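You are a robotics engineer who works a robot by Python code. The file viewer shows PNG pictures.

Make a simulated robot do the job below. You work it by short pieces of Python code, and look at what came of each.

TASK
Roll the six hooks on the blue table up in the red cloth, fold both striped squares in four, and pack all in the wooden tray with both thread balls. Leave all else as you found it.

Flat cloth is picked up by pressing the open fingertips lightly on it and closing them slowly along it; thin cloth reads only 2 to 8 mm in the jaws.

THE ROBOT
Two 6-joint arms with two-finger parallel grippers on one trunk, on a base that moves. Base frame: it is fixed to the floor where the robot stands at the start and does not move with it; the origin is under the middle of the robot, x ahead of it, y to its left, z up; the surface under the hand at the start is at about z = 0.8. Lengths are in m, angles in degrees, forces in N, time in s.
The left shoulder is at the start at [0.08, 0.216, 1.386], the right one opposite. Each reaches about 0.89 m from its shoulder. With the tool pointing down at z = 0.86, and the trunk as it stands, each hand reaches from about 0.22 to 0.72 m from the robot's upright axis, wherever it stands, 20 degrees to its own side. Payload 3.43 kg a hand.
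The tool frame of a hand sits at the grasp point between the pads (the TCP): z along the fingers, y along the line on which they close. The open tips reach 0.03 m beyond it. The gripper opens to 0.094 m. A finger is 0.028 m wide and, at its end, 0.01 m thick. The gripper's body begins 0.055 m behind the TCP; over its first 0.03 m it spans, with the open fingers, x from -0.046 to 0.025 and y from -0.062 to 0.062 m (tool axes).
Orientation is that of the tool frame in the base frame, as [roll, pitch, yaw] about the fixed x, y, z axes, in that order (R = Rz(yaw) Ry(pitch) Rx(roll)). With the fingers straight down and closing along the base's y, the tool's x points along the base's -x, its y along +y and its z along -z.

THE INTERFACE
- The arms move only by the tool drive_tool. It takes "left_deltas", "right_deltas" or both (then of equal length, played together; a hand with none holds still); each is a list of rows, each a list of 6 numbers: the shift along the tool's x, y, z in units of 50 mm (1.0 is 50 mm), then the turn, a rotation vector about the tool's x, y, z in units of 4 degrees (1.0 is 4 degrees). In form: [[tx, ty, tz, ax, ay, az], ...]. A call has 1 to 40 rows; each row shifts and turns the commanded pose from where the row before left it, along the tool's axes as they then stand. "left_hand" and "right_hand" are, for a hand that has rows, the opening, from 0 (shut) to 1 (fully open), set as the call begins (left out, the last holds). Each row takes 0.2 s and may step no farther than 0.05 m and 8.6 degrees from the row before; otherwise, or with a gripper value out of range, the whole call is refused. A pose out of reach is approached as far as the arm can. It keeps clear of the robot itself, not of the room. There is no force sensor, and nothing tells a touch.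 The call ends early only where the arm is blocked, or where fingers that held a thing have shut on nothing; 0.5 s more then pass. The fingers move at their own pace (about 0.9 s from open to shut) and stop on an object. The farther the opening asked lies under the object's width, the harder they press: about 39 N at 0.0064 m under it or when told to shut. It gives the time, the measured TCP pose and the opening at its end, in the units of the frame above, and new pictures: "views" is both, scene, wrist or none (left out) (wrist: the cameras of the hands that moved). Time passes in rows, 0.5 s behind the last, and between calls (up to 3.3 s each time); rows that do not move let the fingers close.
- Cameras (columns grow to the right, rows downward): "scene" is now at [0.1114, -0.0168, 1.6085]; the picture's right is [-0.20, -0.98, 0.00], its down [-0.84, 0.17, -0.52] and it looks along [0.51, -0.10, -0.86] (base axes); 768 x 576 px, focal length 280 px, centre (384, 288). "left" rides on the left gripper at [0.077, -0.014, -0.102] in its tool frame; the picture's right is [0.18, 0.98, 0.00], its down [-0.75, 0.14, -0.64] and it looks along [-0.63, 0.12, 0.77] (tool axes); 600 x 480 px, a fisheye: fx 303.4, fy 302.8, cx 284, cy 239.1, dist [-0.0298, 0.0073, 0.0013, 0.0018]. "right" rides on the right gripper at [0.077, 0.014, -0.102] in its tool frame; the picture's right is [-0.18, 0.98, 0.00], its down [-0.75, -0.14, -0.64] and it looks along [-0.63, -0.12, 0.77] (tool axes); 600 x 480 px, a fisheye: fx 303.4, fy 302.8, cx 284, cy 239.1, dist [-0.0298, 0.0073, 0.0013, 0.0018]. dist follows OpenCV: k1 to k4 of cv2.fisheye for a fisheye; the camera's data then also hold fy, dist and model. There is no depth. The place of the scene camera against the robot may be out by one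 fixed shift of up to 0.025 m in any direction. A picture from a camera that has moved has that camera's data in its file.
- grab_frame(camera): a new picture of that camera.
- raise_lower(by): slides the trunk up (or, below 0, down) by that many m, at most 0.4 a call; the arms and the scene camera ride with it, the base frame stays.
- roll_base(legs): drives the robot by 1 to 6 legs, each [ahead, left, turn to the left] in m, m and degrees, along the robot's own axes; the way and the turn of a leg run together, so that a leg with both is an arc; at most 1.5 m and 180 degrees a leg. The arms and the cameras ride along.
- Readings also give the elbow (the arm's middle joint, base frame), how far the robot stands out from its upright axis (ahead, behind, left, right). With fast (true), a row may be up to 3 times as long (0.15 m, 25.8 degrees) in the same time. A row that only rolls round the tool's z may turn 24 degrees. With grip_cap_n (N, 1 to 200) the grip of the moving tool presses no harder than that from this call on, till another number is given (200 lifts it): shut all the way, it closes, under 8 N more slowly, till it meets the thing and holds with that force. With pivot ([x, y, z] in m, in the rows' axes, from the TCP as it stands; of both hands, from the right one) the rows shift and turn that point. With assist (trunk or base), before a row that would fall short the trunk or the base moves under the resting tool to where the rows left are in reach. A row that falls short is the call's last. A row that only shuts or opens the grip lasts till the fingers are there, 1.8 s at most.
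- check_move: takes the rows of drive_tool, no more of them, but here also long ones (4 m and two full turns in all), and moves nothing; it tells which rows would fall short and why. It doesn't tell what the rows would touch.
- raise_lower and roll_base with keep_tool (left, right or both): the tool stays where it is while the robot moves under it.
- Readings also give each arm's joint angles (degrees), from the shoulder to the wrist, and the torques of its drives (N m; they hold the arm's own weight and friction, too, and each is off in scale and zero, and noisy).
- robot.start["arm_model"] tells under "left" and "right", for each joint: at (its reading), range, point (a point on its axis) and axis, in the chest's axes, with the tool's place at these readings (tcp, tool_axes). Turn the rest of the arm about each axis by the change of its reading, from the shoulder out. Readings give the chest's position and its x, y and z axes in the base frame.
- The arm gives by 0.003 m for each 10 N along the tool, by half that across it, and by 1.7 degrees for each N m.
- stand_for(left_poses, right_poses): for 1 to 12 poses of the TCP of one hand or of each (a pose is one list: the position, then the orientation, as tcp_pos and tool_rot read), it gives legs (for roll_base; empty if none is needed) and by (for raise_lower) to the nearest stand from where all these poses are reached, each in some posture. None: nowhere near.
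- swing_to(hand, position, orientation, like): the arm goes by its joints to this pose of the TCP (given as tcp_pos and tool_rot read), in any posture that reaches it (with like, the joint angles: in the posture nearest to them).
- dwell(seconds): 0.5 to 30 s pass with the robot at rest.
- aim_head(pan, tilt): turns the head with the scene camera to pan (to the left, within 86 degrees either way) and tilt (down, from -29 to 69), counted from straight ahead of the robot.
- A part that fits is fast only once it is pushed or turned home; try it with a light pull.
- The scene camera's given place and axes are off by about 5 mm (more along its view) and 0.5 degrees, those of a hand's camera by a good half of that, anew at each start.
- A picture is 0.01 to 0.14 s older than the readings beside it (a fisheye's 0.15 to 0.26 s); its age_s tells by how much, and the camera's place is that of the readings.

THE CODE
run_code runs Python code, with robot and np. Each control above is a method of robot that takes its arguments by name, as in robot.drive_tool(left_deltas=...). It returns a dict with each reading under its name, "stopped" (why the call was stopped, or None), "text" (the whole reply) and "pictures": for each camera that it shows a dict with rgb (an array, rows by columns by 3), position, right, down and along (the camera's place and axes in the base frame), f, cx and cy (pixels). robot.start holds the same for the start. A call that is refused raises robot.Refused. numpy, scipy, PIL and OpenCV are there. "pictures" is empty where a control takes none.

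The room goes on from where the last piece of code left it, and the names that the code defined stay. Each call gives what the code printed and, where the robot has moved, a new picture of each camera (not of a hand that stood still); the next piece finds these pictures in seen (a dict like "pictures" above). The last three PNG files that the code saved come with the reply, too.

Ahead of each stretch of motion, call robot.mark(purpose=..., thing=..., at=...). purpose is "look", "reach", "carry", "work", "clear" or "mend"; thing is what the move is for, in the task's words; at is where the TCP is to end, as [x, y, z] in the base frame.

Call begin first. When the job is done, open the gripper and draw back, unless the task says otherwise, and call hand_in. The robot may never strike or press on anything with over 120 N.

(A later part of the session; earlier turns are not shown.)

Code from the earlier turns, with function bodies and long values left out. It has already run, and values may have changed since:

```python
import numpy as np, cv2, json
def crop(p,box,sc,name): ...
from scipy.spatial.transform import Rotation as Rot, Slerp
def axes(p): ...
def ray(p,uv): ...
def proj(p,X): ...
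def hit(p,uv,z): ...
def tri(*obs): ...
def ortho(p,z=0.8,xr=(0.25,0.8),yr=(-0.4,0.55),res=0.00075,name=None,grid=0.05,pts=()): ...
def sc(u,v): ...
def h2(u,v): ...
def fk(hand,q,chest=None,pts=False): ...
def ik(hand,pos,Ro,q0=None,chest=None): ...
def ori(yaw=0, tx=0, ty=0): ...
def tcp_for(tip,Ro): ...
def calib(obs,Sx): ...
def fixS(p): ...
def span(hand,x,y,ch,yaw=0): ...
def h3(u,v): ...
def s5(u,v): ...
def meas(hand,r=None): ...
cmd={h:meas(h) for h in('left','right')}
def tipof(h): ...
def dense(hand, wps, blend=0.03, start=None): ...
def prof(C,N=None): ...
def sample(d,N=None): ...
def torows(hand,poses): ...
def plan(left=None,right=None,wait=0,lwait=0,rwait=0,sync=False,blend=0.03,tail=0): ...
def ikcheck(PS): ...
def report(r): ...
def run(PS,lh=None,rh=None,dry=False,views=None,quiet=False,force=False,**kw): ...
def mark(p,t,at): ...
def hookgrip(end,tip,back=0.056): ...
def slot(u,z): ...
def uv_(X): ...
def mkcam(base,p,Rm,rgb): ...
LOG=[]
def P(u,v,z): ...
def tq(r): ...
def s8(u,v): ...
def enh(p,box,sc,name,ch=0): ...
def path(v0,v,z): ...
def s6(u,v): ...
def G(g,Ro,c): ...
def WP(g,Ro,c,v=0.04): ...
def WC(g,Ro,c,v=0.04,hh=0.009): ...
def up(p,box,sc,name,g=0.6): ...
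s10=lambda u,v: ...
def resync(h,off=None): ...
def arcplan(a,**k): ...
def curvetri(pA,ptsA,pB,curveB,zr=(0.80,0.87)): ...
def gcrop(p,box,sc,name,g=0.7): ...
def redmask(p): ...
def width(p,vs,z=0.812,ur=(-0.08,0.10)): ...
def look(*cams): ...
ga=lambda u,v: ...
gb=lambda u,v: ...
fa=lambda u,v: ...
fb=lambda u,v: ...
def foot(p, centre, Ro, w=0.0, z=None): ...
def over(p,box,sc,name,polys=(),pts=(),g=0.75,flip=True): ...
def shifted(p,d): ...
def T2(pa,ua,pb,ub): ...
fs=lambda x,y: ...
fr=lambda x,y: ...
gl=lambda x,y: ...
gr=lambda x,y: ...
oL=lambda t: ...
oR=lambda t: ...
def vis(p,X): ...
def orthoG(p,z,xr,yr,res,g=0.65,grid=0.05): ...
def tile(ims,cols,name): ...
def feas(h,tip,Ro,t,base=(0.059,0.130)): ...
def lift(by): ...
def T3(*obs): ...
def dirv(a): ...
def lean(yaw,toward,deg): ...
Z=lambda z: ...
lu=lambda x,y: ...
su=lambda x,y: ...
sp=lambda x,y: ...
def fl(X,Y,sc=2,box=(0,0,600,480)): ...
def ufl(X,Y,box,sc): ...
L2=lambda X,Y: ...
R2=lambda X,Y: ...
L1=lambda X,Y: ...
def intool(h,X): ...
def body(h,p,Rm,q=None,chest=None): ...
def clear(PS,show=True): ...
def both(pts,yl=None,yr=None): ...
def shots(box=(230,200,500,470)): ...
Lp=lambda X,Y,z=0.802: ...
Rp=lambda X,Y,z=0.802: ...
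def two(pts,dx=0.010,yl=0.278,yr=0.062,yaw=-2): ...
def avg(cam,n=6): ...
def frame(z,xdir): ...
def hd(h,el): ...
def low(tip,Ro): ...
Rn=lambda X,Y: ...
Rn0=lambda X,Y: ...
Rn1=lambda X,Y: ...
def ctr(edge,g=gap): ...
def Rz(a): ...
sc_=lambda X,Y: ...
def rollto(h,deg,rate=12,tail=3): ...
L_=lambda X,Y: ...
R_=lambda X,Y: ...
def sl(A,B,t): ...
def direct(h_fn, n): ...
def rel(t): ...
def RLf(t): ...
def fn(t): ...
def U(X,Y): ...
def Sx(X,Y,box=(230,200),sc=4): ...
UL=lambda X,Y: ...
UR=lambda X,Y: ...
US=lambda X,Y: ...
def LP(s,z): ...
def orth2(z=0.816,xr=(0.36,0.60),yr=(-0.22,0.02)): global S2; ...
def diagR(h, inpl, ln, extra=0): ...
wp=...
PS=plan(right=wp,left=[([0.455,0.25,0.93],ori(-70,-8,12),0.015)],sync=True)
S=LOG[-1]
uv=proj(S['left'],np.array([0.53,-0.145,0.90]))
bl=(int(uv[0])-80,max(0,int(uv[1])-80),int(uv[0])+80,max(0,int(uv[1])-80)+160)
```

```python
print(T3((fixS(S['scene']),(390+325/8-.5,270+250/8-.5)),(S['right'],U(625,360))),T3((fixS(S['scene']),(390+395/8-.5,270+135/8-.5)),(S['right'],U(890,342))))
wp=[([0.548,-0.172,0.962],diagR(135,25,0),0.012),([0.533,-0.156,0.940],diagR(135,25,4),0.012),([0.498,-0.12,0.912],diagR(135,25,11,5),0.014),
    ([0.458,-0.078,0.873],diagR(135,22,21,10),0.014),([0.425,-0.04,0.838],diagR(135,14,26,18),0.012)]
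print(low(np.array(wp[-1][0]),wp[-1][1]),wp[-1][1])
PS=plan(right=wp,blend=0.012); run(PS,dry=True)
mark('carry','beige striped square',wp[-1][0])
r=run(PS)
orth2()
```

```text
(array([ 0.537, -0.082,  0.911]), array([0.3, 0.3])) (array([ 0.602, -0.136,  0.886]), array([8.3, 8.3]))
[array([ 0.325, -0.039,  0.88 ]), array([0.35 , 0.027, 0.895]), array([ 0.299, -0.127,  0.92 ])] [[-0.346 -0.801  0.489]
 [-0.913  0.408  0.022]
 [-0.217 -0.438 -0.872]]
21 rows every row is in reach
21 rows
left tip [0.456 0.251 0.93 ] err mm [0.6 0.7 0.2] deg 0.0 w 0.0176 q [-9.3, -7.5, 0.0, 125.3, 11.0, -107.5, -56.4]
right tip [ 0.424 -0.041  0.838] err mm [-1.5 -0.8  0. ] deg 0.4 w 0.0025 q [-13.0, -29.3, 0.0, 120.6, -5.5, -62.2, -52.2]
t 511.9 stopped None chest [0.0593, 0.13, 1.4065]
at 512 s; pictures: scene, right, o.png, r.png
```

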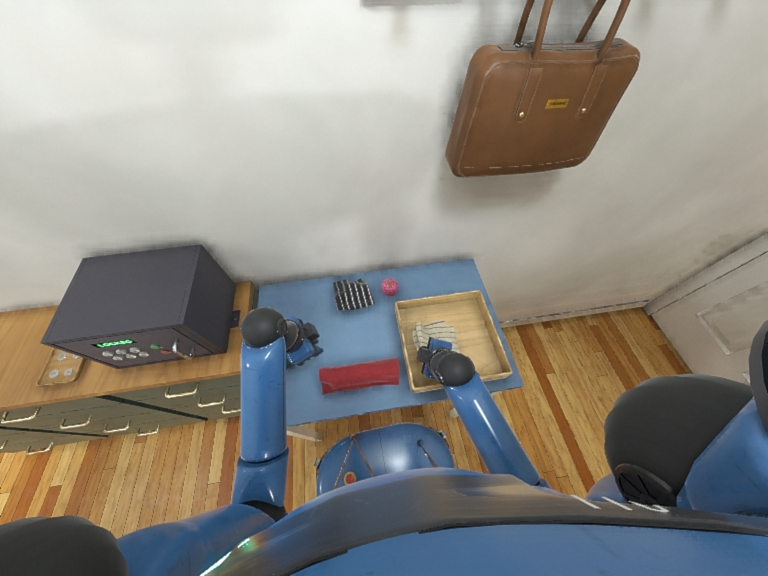

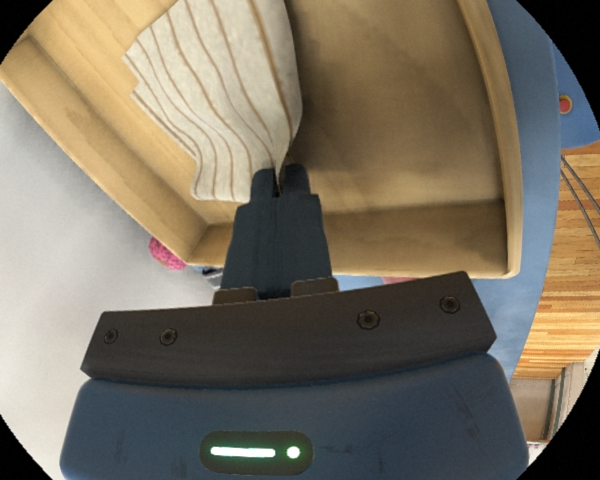

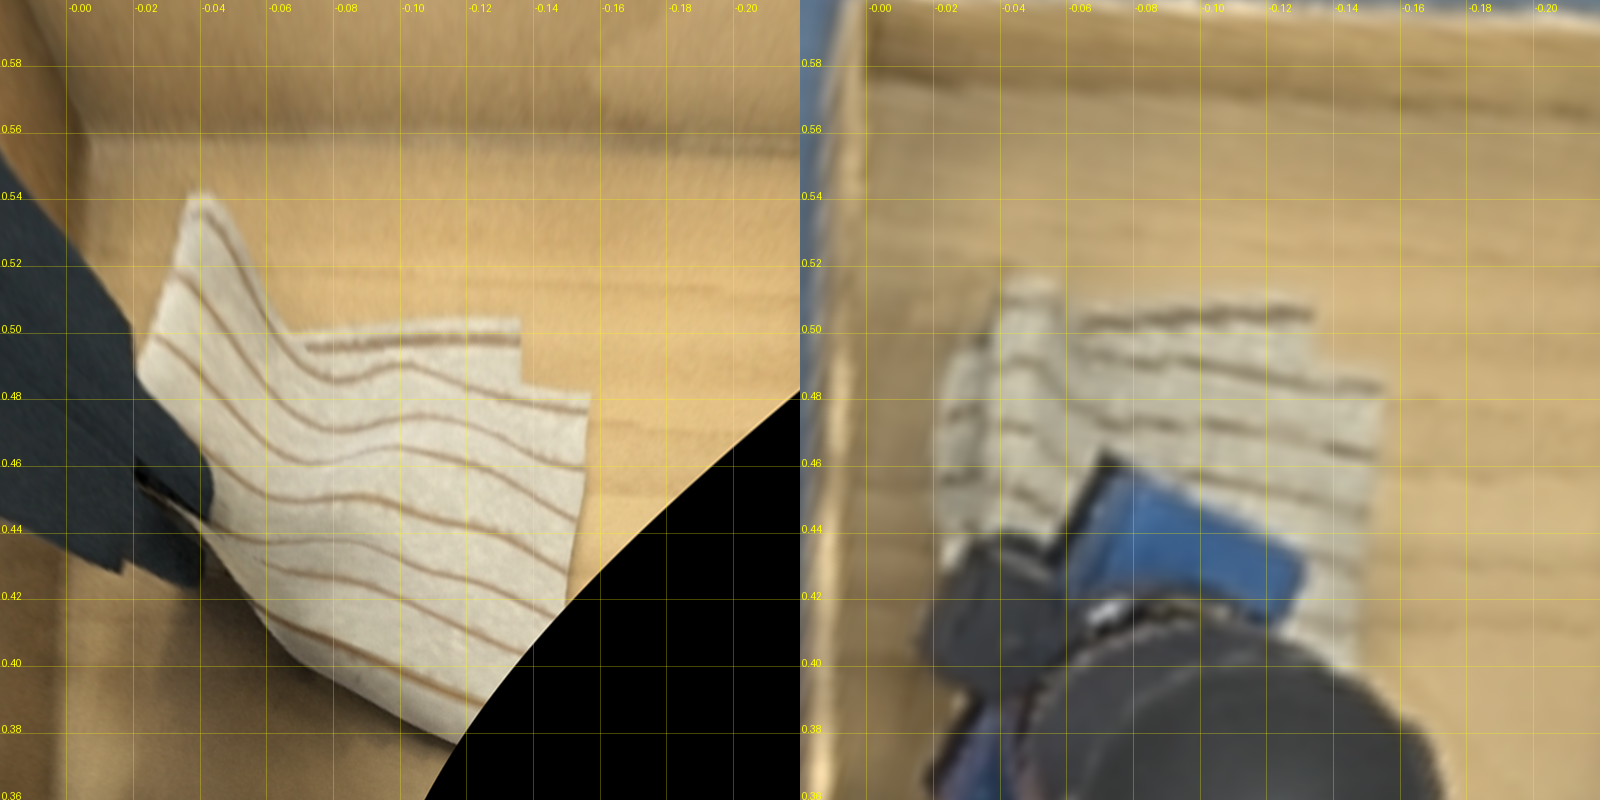

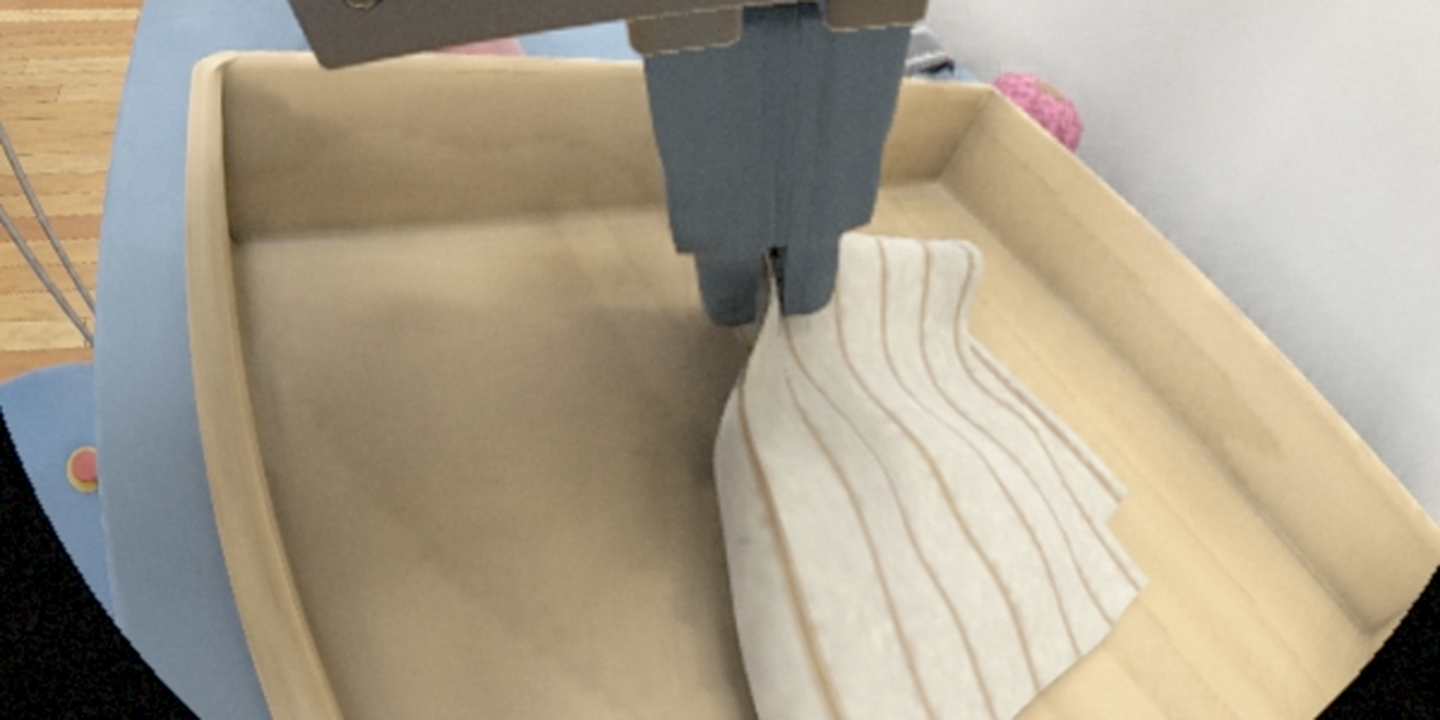

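```python
Rr_=lean(75,178,33)
t1=np.array([0.423,-0.038,0.830])
print(low(t1,Rr_))
r=run(plan(right=[(t1,Rr_,0.005)]),quiet=True)
mark('clear','beige striped square',[0.40,-0.03,0.92])
PS=plan(right=[(t1+[-0.022,0,0.016],Rr_,0.008),(t1+[-0.032,0,0.05],lean(75,178,28),0.015),([0.41,-0.04,0.93],lean(72,178,18),0.02)],wait=2)
run(PS,dry=True)
r=run(PS,rh=0.024)
orth2()
```

```text
[array([ 0.321, -0.045,  0.865]), array([0.337, 0.026, 0.874]), array([ 0.302, -0.129,  0.914])]
12 rows every row is in reach
12 rows
left tip [0.456 0.251 0.93 ] err mm [0.8 0.7 0.1] deg 0.0 w 0.0176 q [-9.3, -7.5, 0.0, 125.3, 11.0, -107.5, -56.4]
right tip [ 0.408 -0.04   0.931] err mm [-1.7 -0.3  0.7] deg 0.3 w 0.0244 q [-13.4, -22.3, 0.0, 136.6, -4.5, -96.6, -60.0]
t 516.2 stopped None chest [0.0596, 0.1301, 1.4065]
at 516 s; pictures: scene, right, o.png, r.png
```

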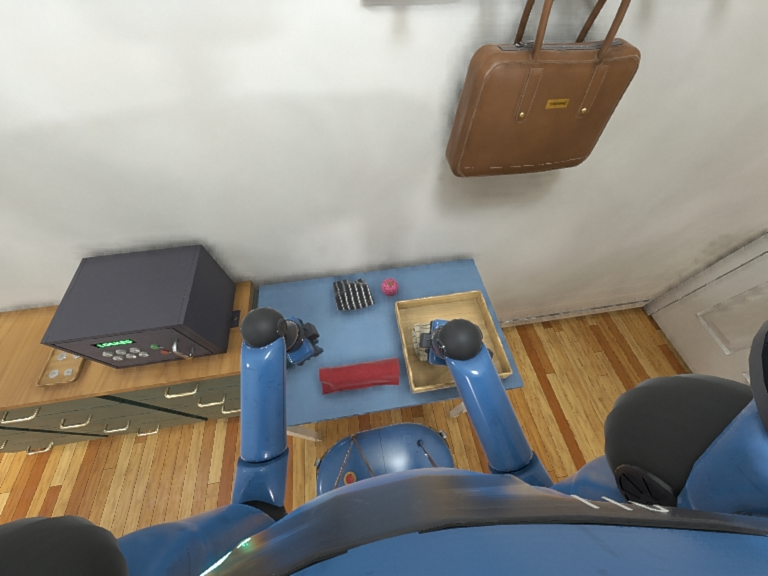

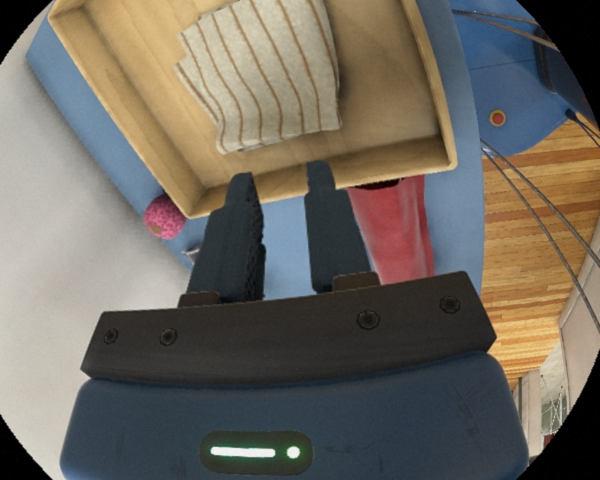

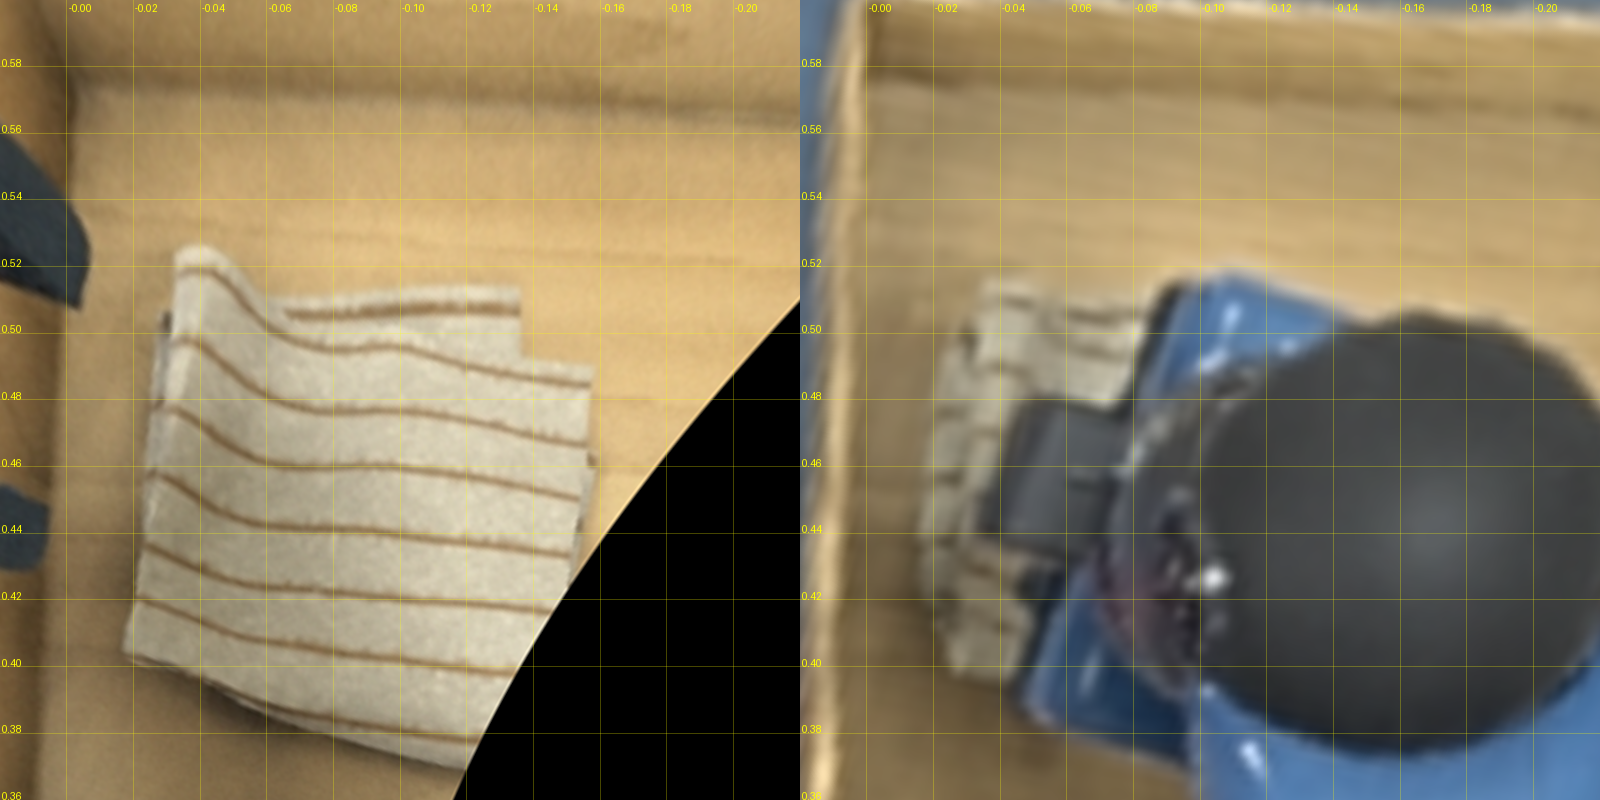

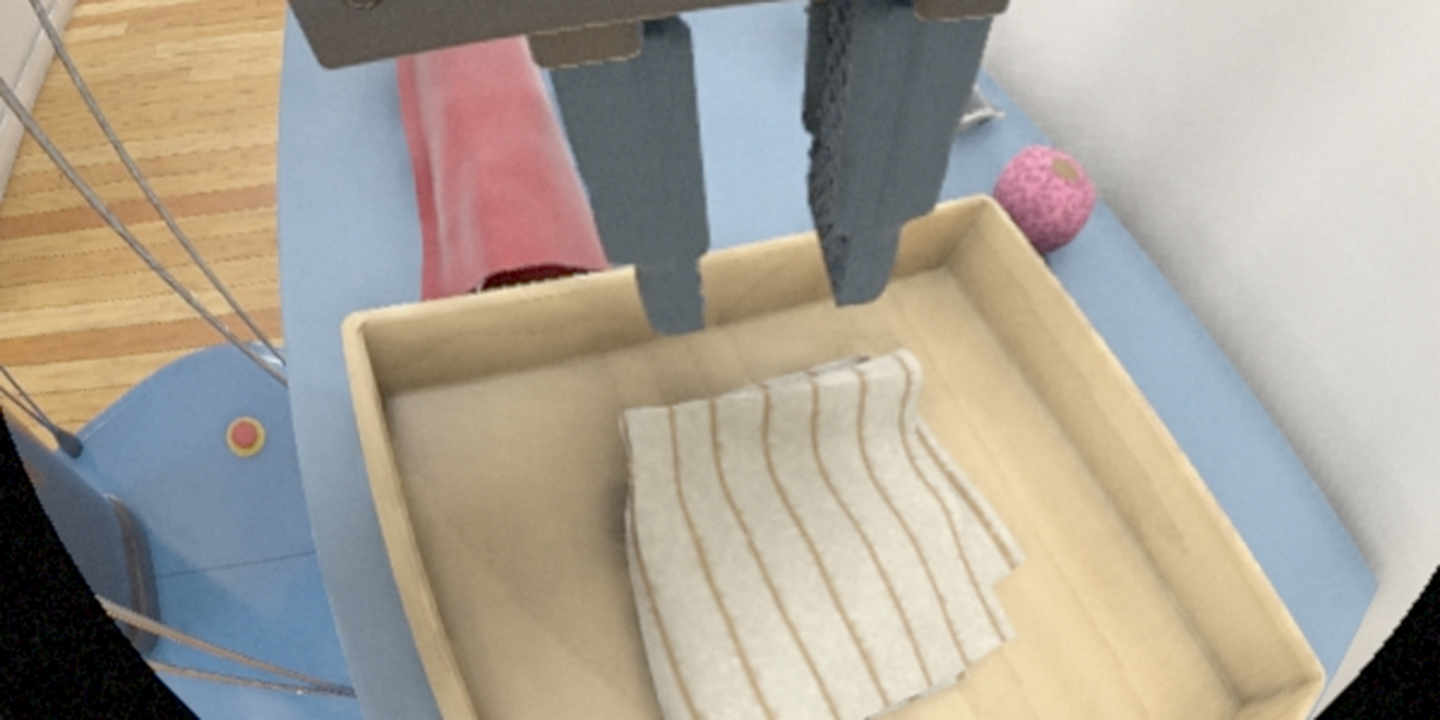

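```python
A=LOG[-2]['right'];B=LOG[-1]['right']
print(A['position'],B['position'])
print('G',T3((A,U(1127,492)),(B,U(1025,560))))
print('F',T3((A,U(1147,582)),(B,U(1014,633))))
print('crease',T3((A,U(978,250)),(B,U(913,358))))
print('floor corner FL',T3((A,U(942,181)),(B,U(950,266))),'NL',T3((A,U(238,243)),(B,U(390,393))),'FR',T3((A,U(1368,630)),(B,U(1240,708))))
print('rim FL',T3((A,U(990,86)),(B,U(988,197))),'NL',T3((A,U(200,57)),(B,U(347,315))),'FR',hit(B,U(1325,680),0.852))
```

```text
[ 0.321 -0.109  0.93 ] [ 0.331 -0.109  1.046]
G (array([ 0.522, -0.138,  0.804]), array([0.7, 0.7]))
F (array([ 0.497, -0.16 ,  0.805]), array([1.2, 1.2]))
crease (array([ 0.514, -0.046,  0.83 ]), array([3.7, 3.7]))
floor corner FL (array([0.591, 0.004, 0.803]), array([1.7, 1.7])) NL (array([0.326, 0.021, 0.799]), array([1.1, 1.1])) FR (array([ 0.568, -0.263,  0.81 ]), array([2.9, 2.9]))
rim FL (array([0.59 , 0.008, 0.85 ]), array([1.7, 1.7])) NL (array([0.319, 0.026, 0.847]), array([1.1, 1.1])) FR [ 0.574 -0.271  0.852]
at 516 s; pictures: none, as the robot has not moved
```

```python
print([hit(B,U(*q),0.808) for q in [(1025,560),(1000,582),(1014,633),(975,500),(950,510)]])
Rn=ori(80,0,0)
tn=np.array([0.511,-0.122,0.8085])
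mark('mend','beige striped square, inner corner',tn)
PS=plan(right=[([0.495,-0.11,0.875],Rn,0.02),(tn+[0,0,0.018],Rn,0.012),(tn,Rn,0.004)]); run(PS,dry=True)
r=run(PS,rh=0.0)
look('right');up(LOG[-1]['right'],(0,0,600,300),2.4,'r.png')
print(np.round(meas('right')[0]-cmd['right'][0],4)*1000)
```

```text
[array([ 0.519, -0.137,  0.808]), array([ 0.503, -0.138,  0.808]), array([ 0.495, -0.158,  0.808]), array([ 0.516, -0.103,  0.808]), array([ 0.503, -0.101,  0.808])]
17 rows every row is in reach
17 rows
left tip [0.456 0.251 0.93 ] err mm [0.7 0.7 0.2] deg 0.0 w 0.0176 q [-9.3, -7.5, 0.0, 125.3, 11.0, -107.5, -56.4]
right tip [ 0.511 -0.122  0.808] err mm [-0.4 -0.3 -0.2] deg 0.2 w 0.0 q [5.6, 2.7, 0.0, 93.5, 0.0, -96.3, -85.8]
t 519.8 stopped None chest [0.0595, 0.13, 1.4065]
[-0.4 -0.3 -0.2]
at 520 s; pictures: scene, right, r.png
```

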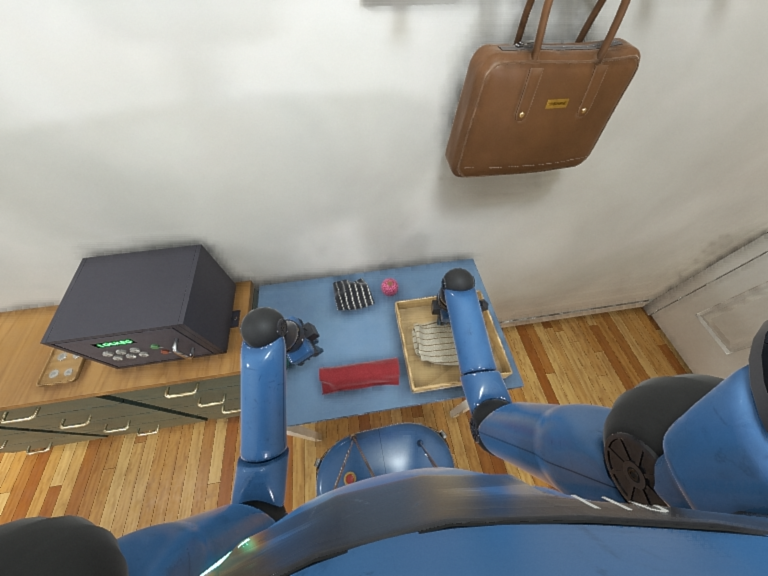

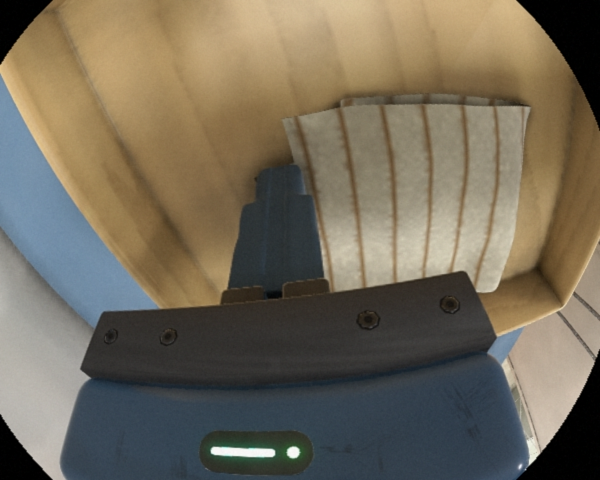

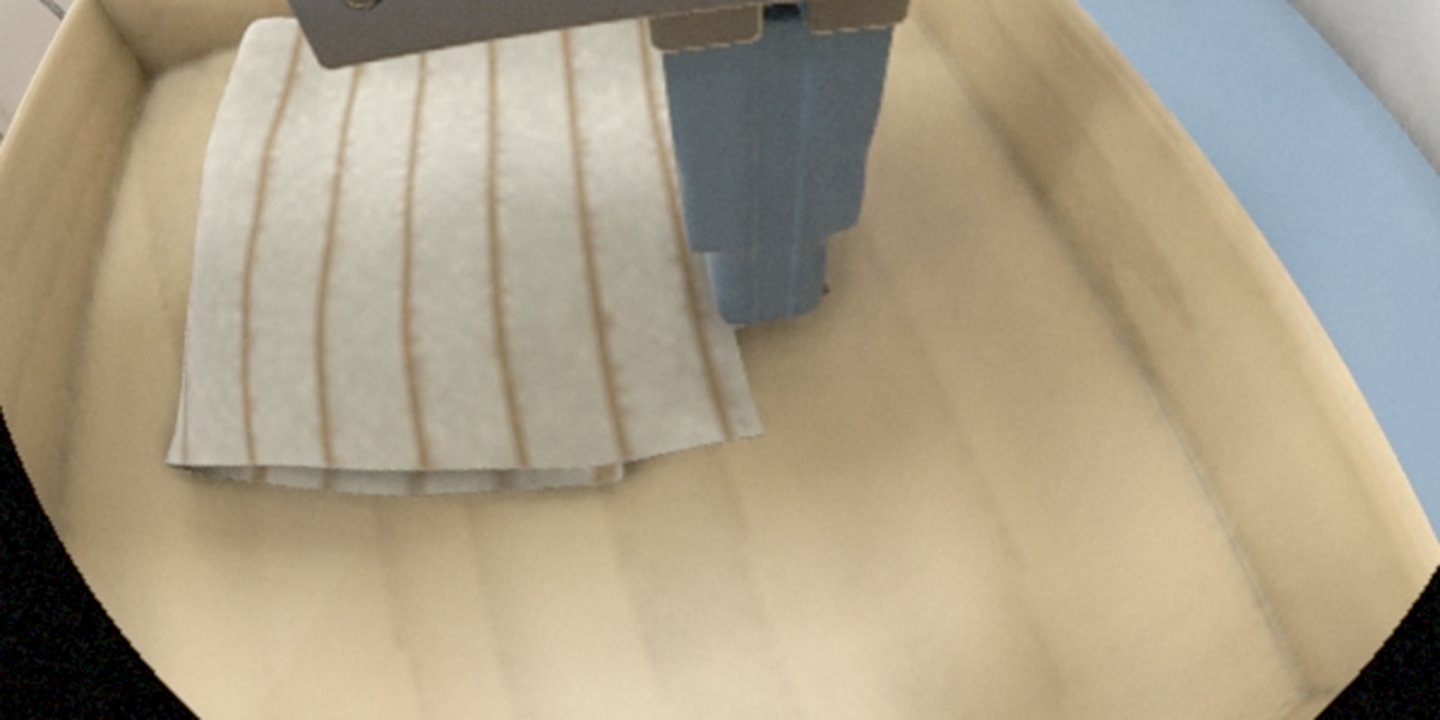

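```python
C=LOG[-1]['right']
print('F',T3((C,U(762,433)),(B,U(1014,633)),(A,U(1147,582))))
print('D',T3((C,U(622,480)),(B,U(966,677))))
print('G',T3((C,U(828,290)),(B,U(1025,560))))
print([hit(C,U(*q),0.806) for q in [(762,433),(622,480),(828,290),(738,330)]])
up(C,(230,130,330,210),10,'z.png')
```

```text
F (array([ 0.497, -0.159,  0.806]), array([2.1, 0.3, 2.3]))
D (array([ 0.469, -0.159,  0.807]), array([1.6, 1.6]))
G (array([ 0.52 , -0.136,  0.81 ]), array([1.8, 1.8]))
[array([ 0.498, -0.157,  0.806]), array([ 0.47 , -0.158,  0.806]), array([ 0.522, -0.133,  0.806]), array([ 0.501, -0.135,  0.806])]
at 520 s; pictures: z.png
```

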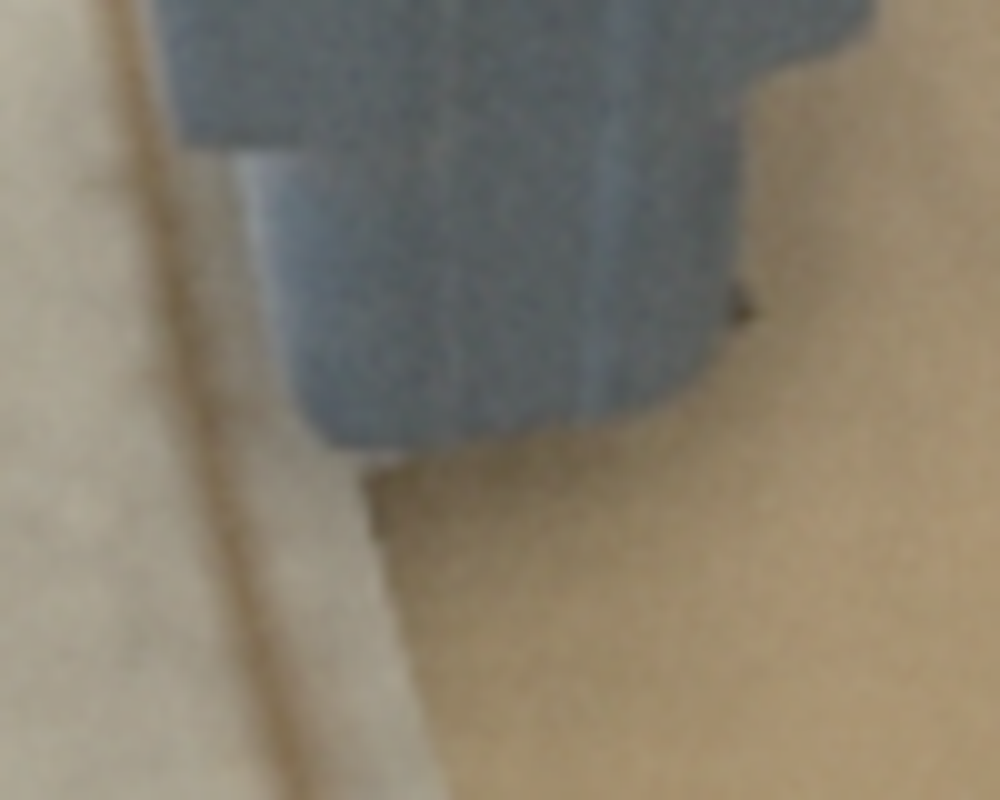

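```python
tn=np.array([0.511,-0.122,0.8058])
r=run(plan(right=[(tn,Rn,0.003)]))
look('right');up(LOG[-1]['right'],(230,130,330,210),10,'z.png')
```

```text
2 rows
left tip [0.456 0.251 0.93 ] err mm [0.7 0.7 0.3] deg 0.0 w 0.0176 q [-9.3, -7.5, 0.0, 125.3, 11.0, -107.5, -56.4]
right tip [ 0.511 -0.122  0.807] err mm [-0.3 -0.3  1. ] deg 0.2 w 0.0 q [5.6, 2.7, 0.0, 93.2, 0.0, -95.9, -85.8]
t 520.5 stopped None chest [0.0594, 0.1301, 1.4066]
at 521 s; pictures: scene, z.png
```

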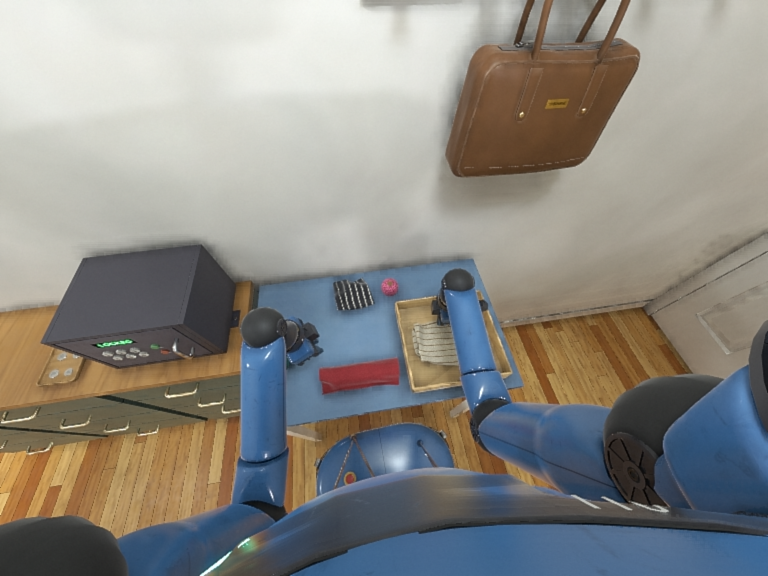

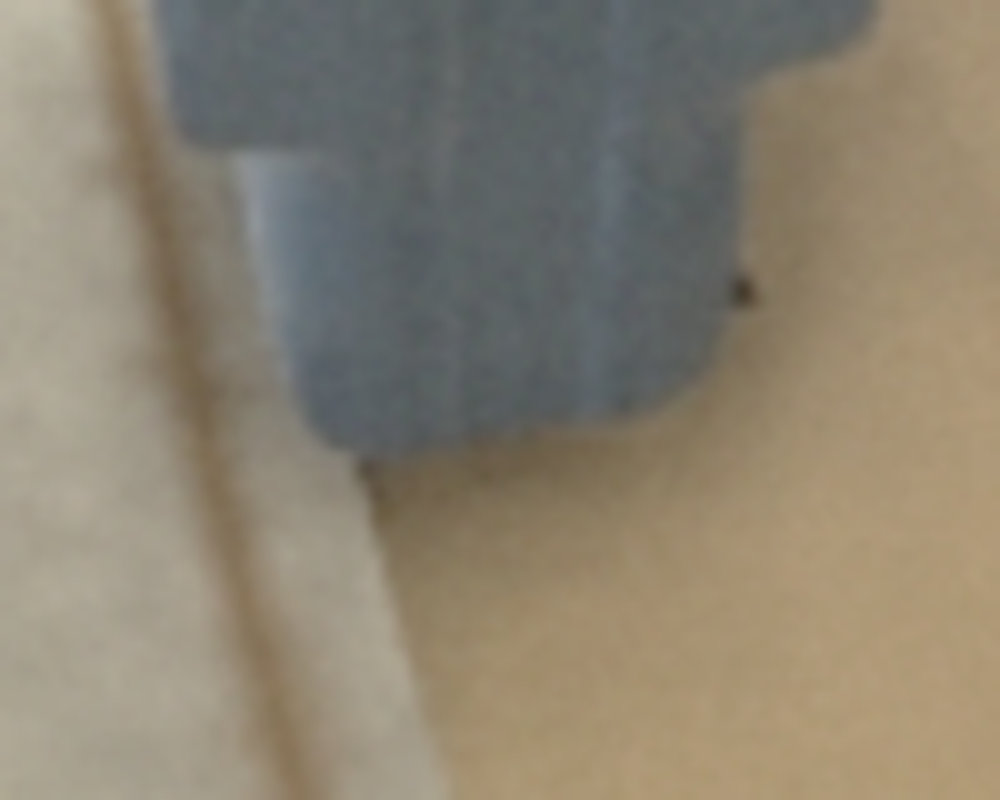

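```python
t2=np.array([0.492,-0.136,0.8064])
r=run(plan(right=[(tn+[-0.002,-0.0015,0.0006],Rn,0.003),(t2,Rn,0.005)]))
look('right','scene');up(LOG[-1]['right'],(0,0,600,300),2.4,'r.png');crop(LOG[-1]['scene'],(390,280,510,400),8,'s.png')
```

```text
7 rows
left tip [0.456 0.251 0.93 ] err mm [0.6 0.7 0.2] deg 0.0 w 0.0176 q [-9.3, -7.5, 0.0, 125.3, 11.0, -107.5, -56.4]
right tip [ 0.492 -0.136  0.807] err mm [-0.1  0.1  0.7] deg 0.2 w 0.0 q [8.1, 0.0, 0.0, 96.3, 0.0, -96.4, -88.3]
t 522.5 stopped None chest [0.0593, 0.1301, 1.4065]
at 522 s; pictures: scene, right, r.png, s.png
```

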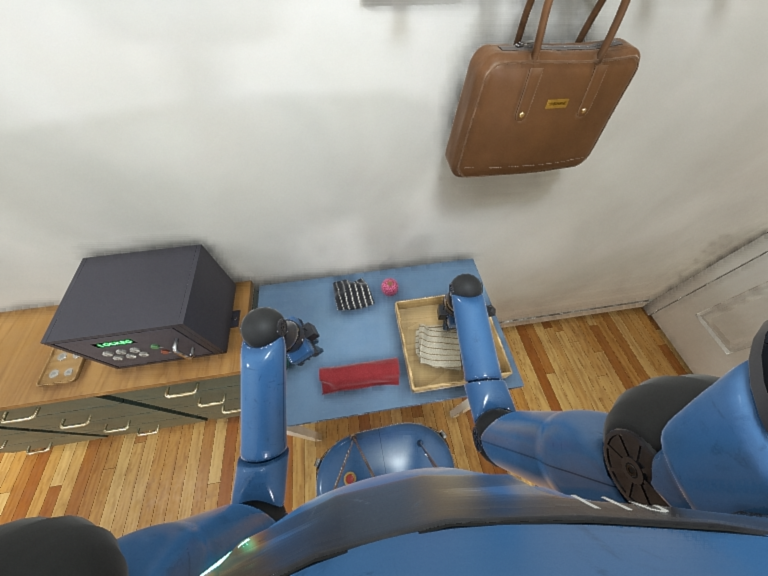

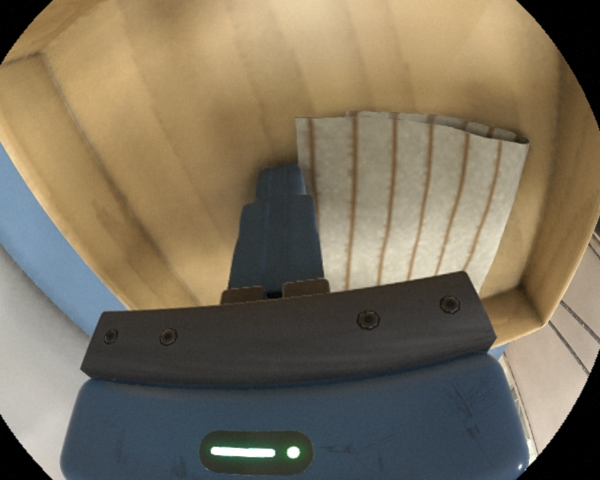

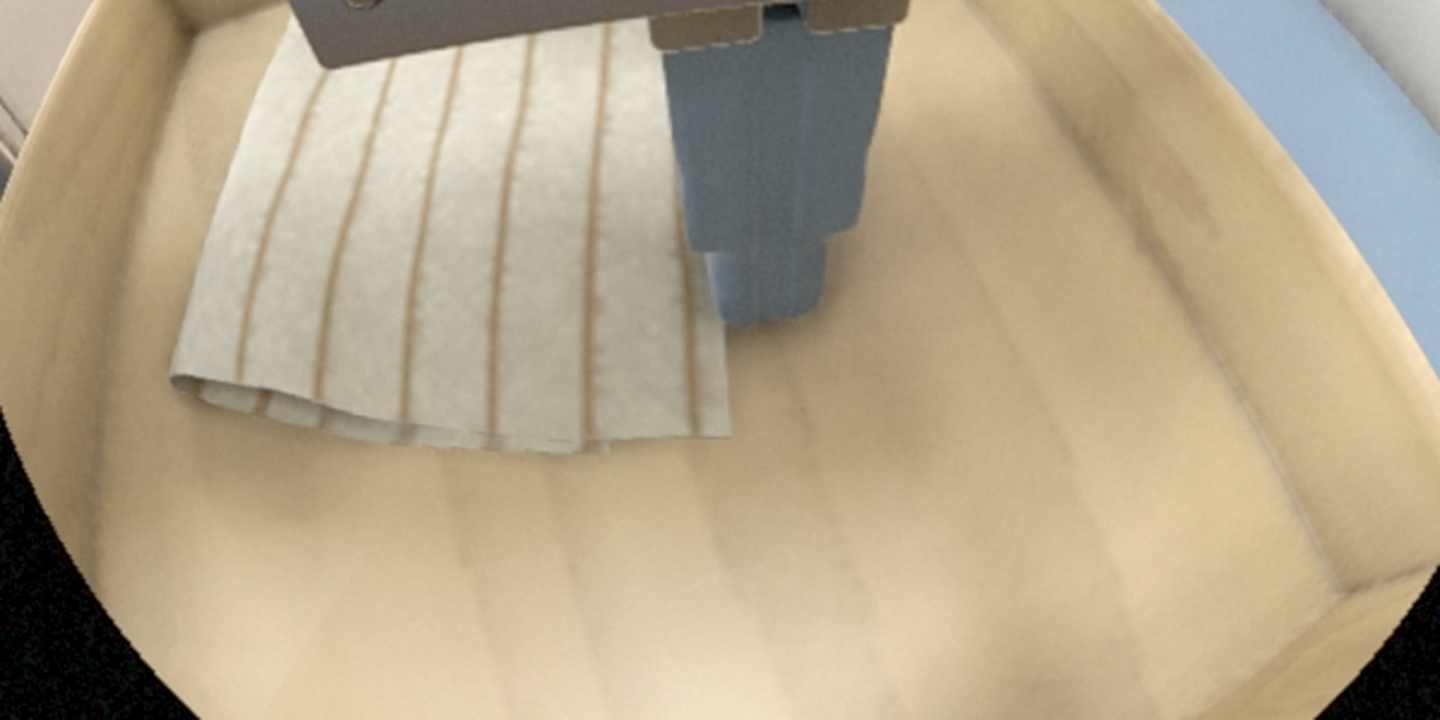

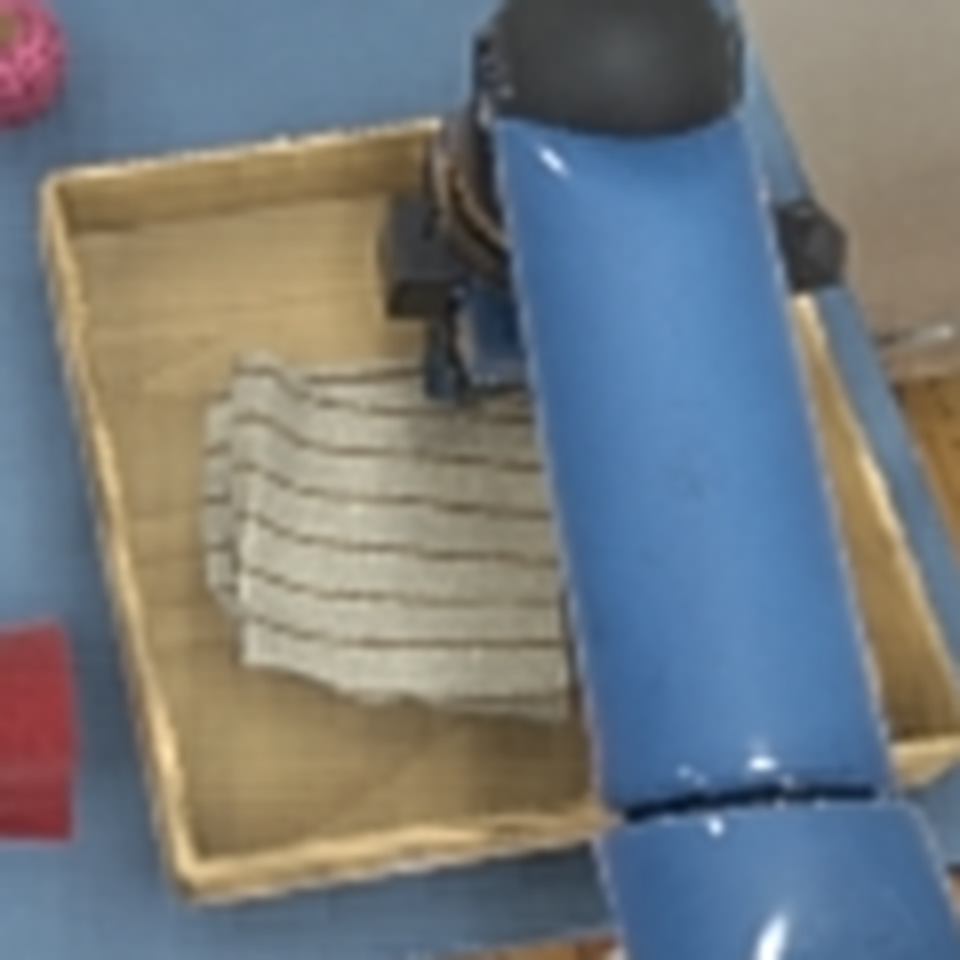

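```python
mark('mend','beige striped square, crease ends',[0.495,-0.06,0.806])
PS=plan(right=[(t2+[0,0,0.02],Rn,0.01),([0.495,-0.11,0.865],ori(55,0,0),0.02),([0.492,-0.066,0.872],ori(-17,0,0),0.02)]); run(PS,dry=True)
r=run(PS)
look('scene','right');S=LOG[-1]
up(S['right'],(0,0,600,300),2.4,'r.png');crop(S['scene'],(390,280,510,400),8,'s.png')
ortho(S['right'],0.815,(0.36,0.58),(-0.20,0.02),0.0003,'o.png',0.02);
```

```text
16 rows every row is in reach
16 rows
left tip [0.456 0.251 0.93 ] err mm [0.7 0.7 0.2] deg 0.0 w 0.0176 q [-9.3, -7.5, 0.0, 125.3, 11.0, -107.5, -56.4]
right tip [ 0.491 -0.066  0.872] err mm [-1.4  0.3  0. ] deg 0.2 w 0.0 q [-3.3, 0.2, 0.0, 107.8, -0.1, -107.9, 20.1]
t 526.0 stopped None chest [0.0594, 0.1301, 1.4065]
at 526 s; pictures: scene, right, r.png, s.png, o.png
```

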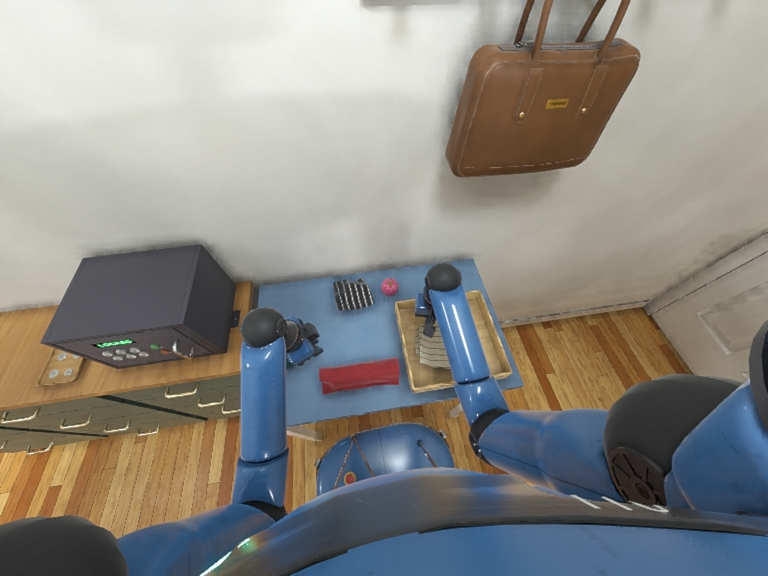

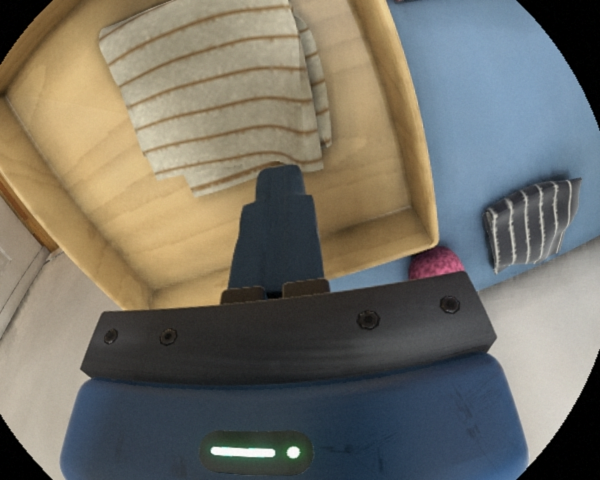

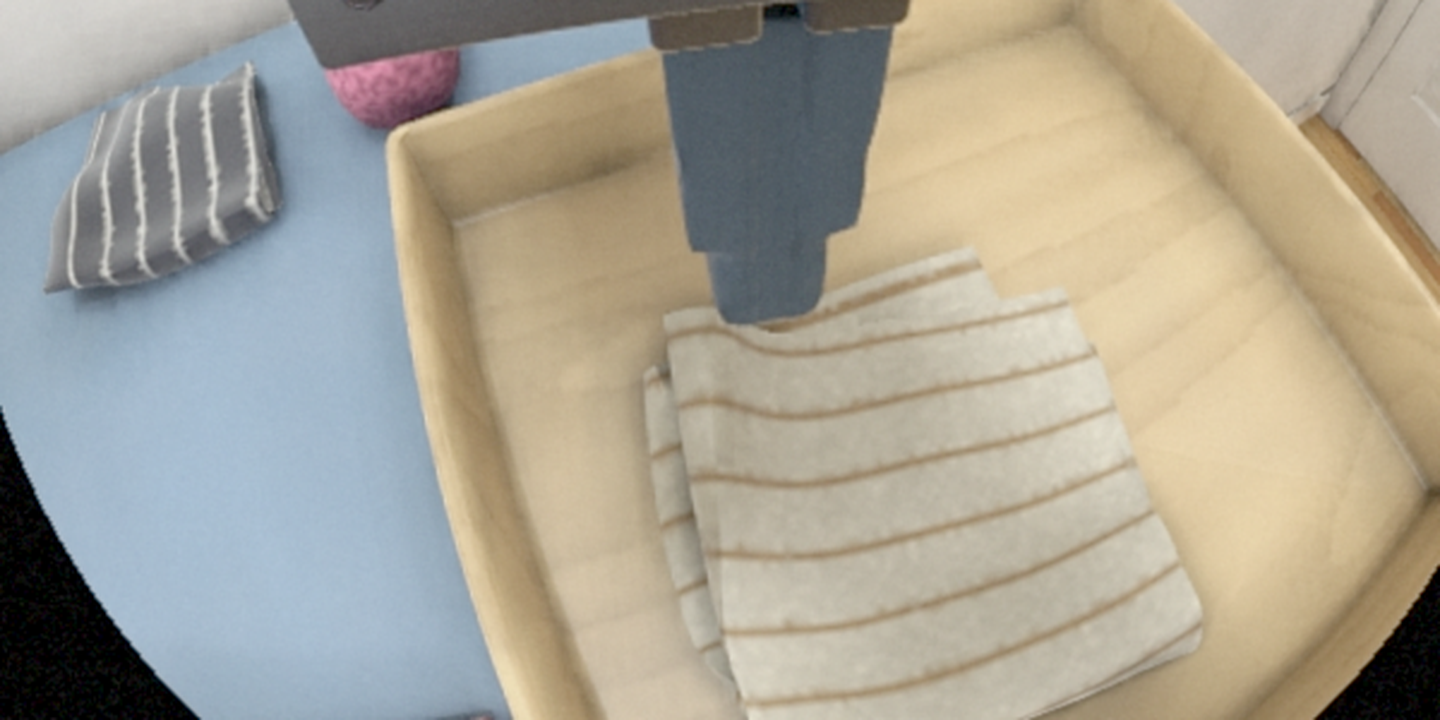

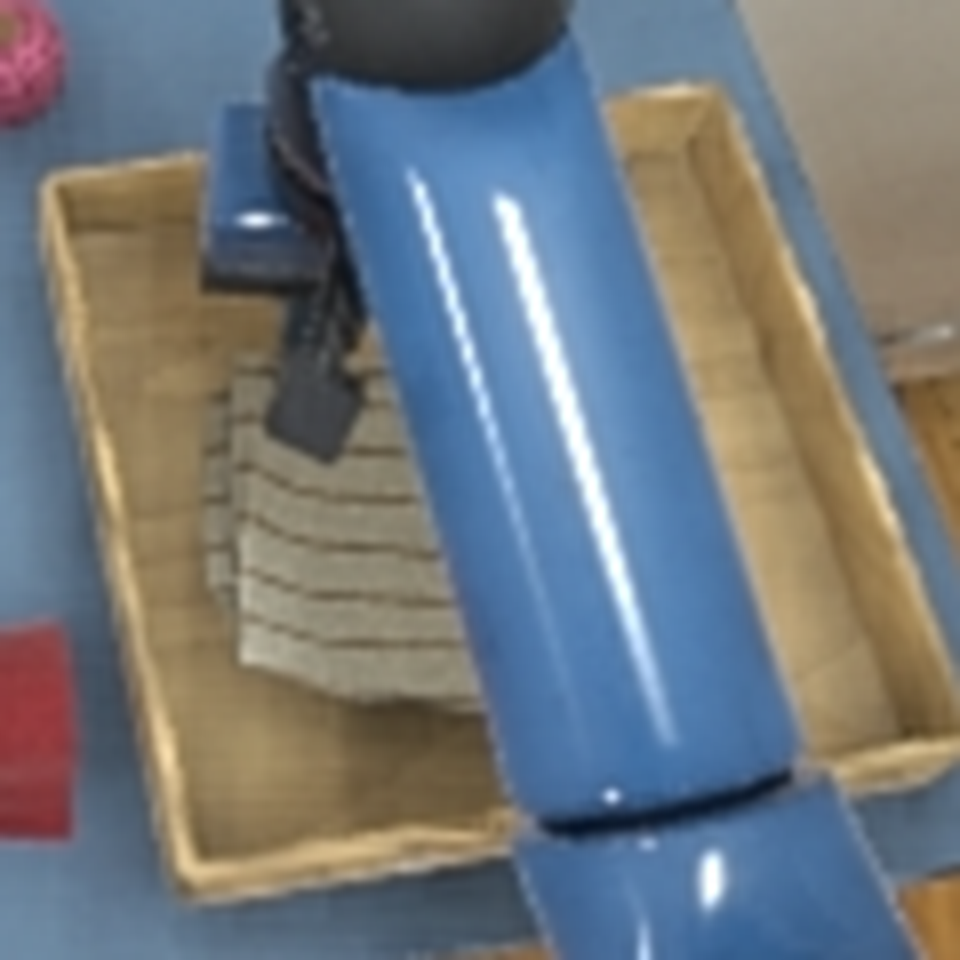

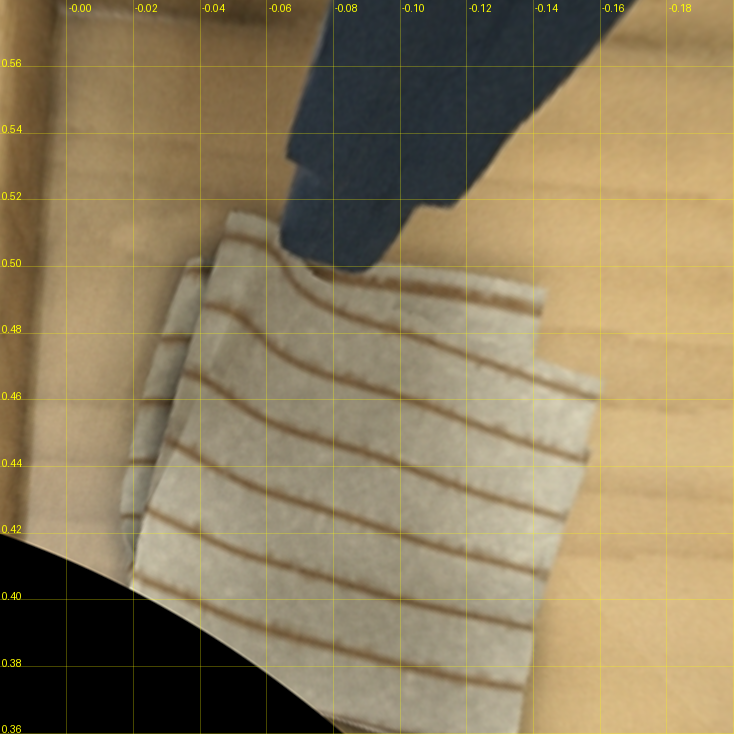

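```python
Rq=lean(-15,75,2)
tq=np.array([0.482,-0.048,0.8056])
PS=plan(right=[(tq+[0,0,0.032],Rq,0.012),(tq+[0,0,0.008],Rq,0.008),(tq,Rq,0.004)],wait=1)
r=run(PS,rh=0.043)
look('right');up(LOG[-1]['right'],(0,0,600,300),2.4,'r.png')
```

```text
11 rows
left tip [0.456 0.251 0.93 ] err mm [0.6 0.7 0.3] deg 0.0 w 0.0176 q [-9.3, -7.5, 0.0, 125.3, 11.0, -107.5, -56.4]
right tip [ 0.481 -0.048  0.806] err mm [-0.8  0.3  0.8] deg 0.2 w 0.0426 q [-7.6, -1.5, 0.0, 97.8, -1.9, -97.0, 22.2]
t 529.2 stopped None chest [0.0593, 0.1301, 1.4066]
at 529 s; pictures: scene, right, r.png
```

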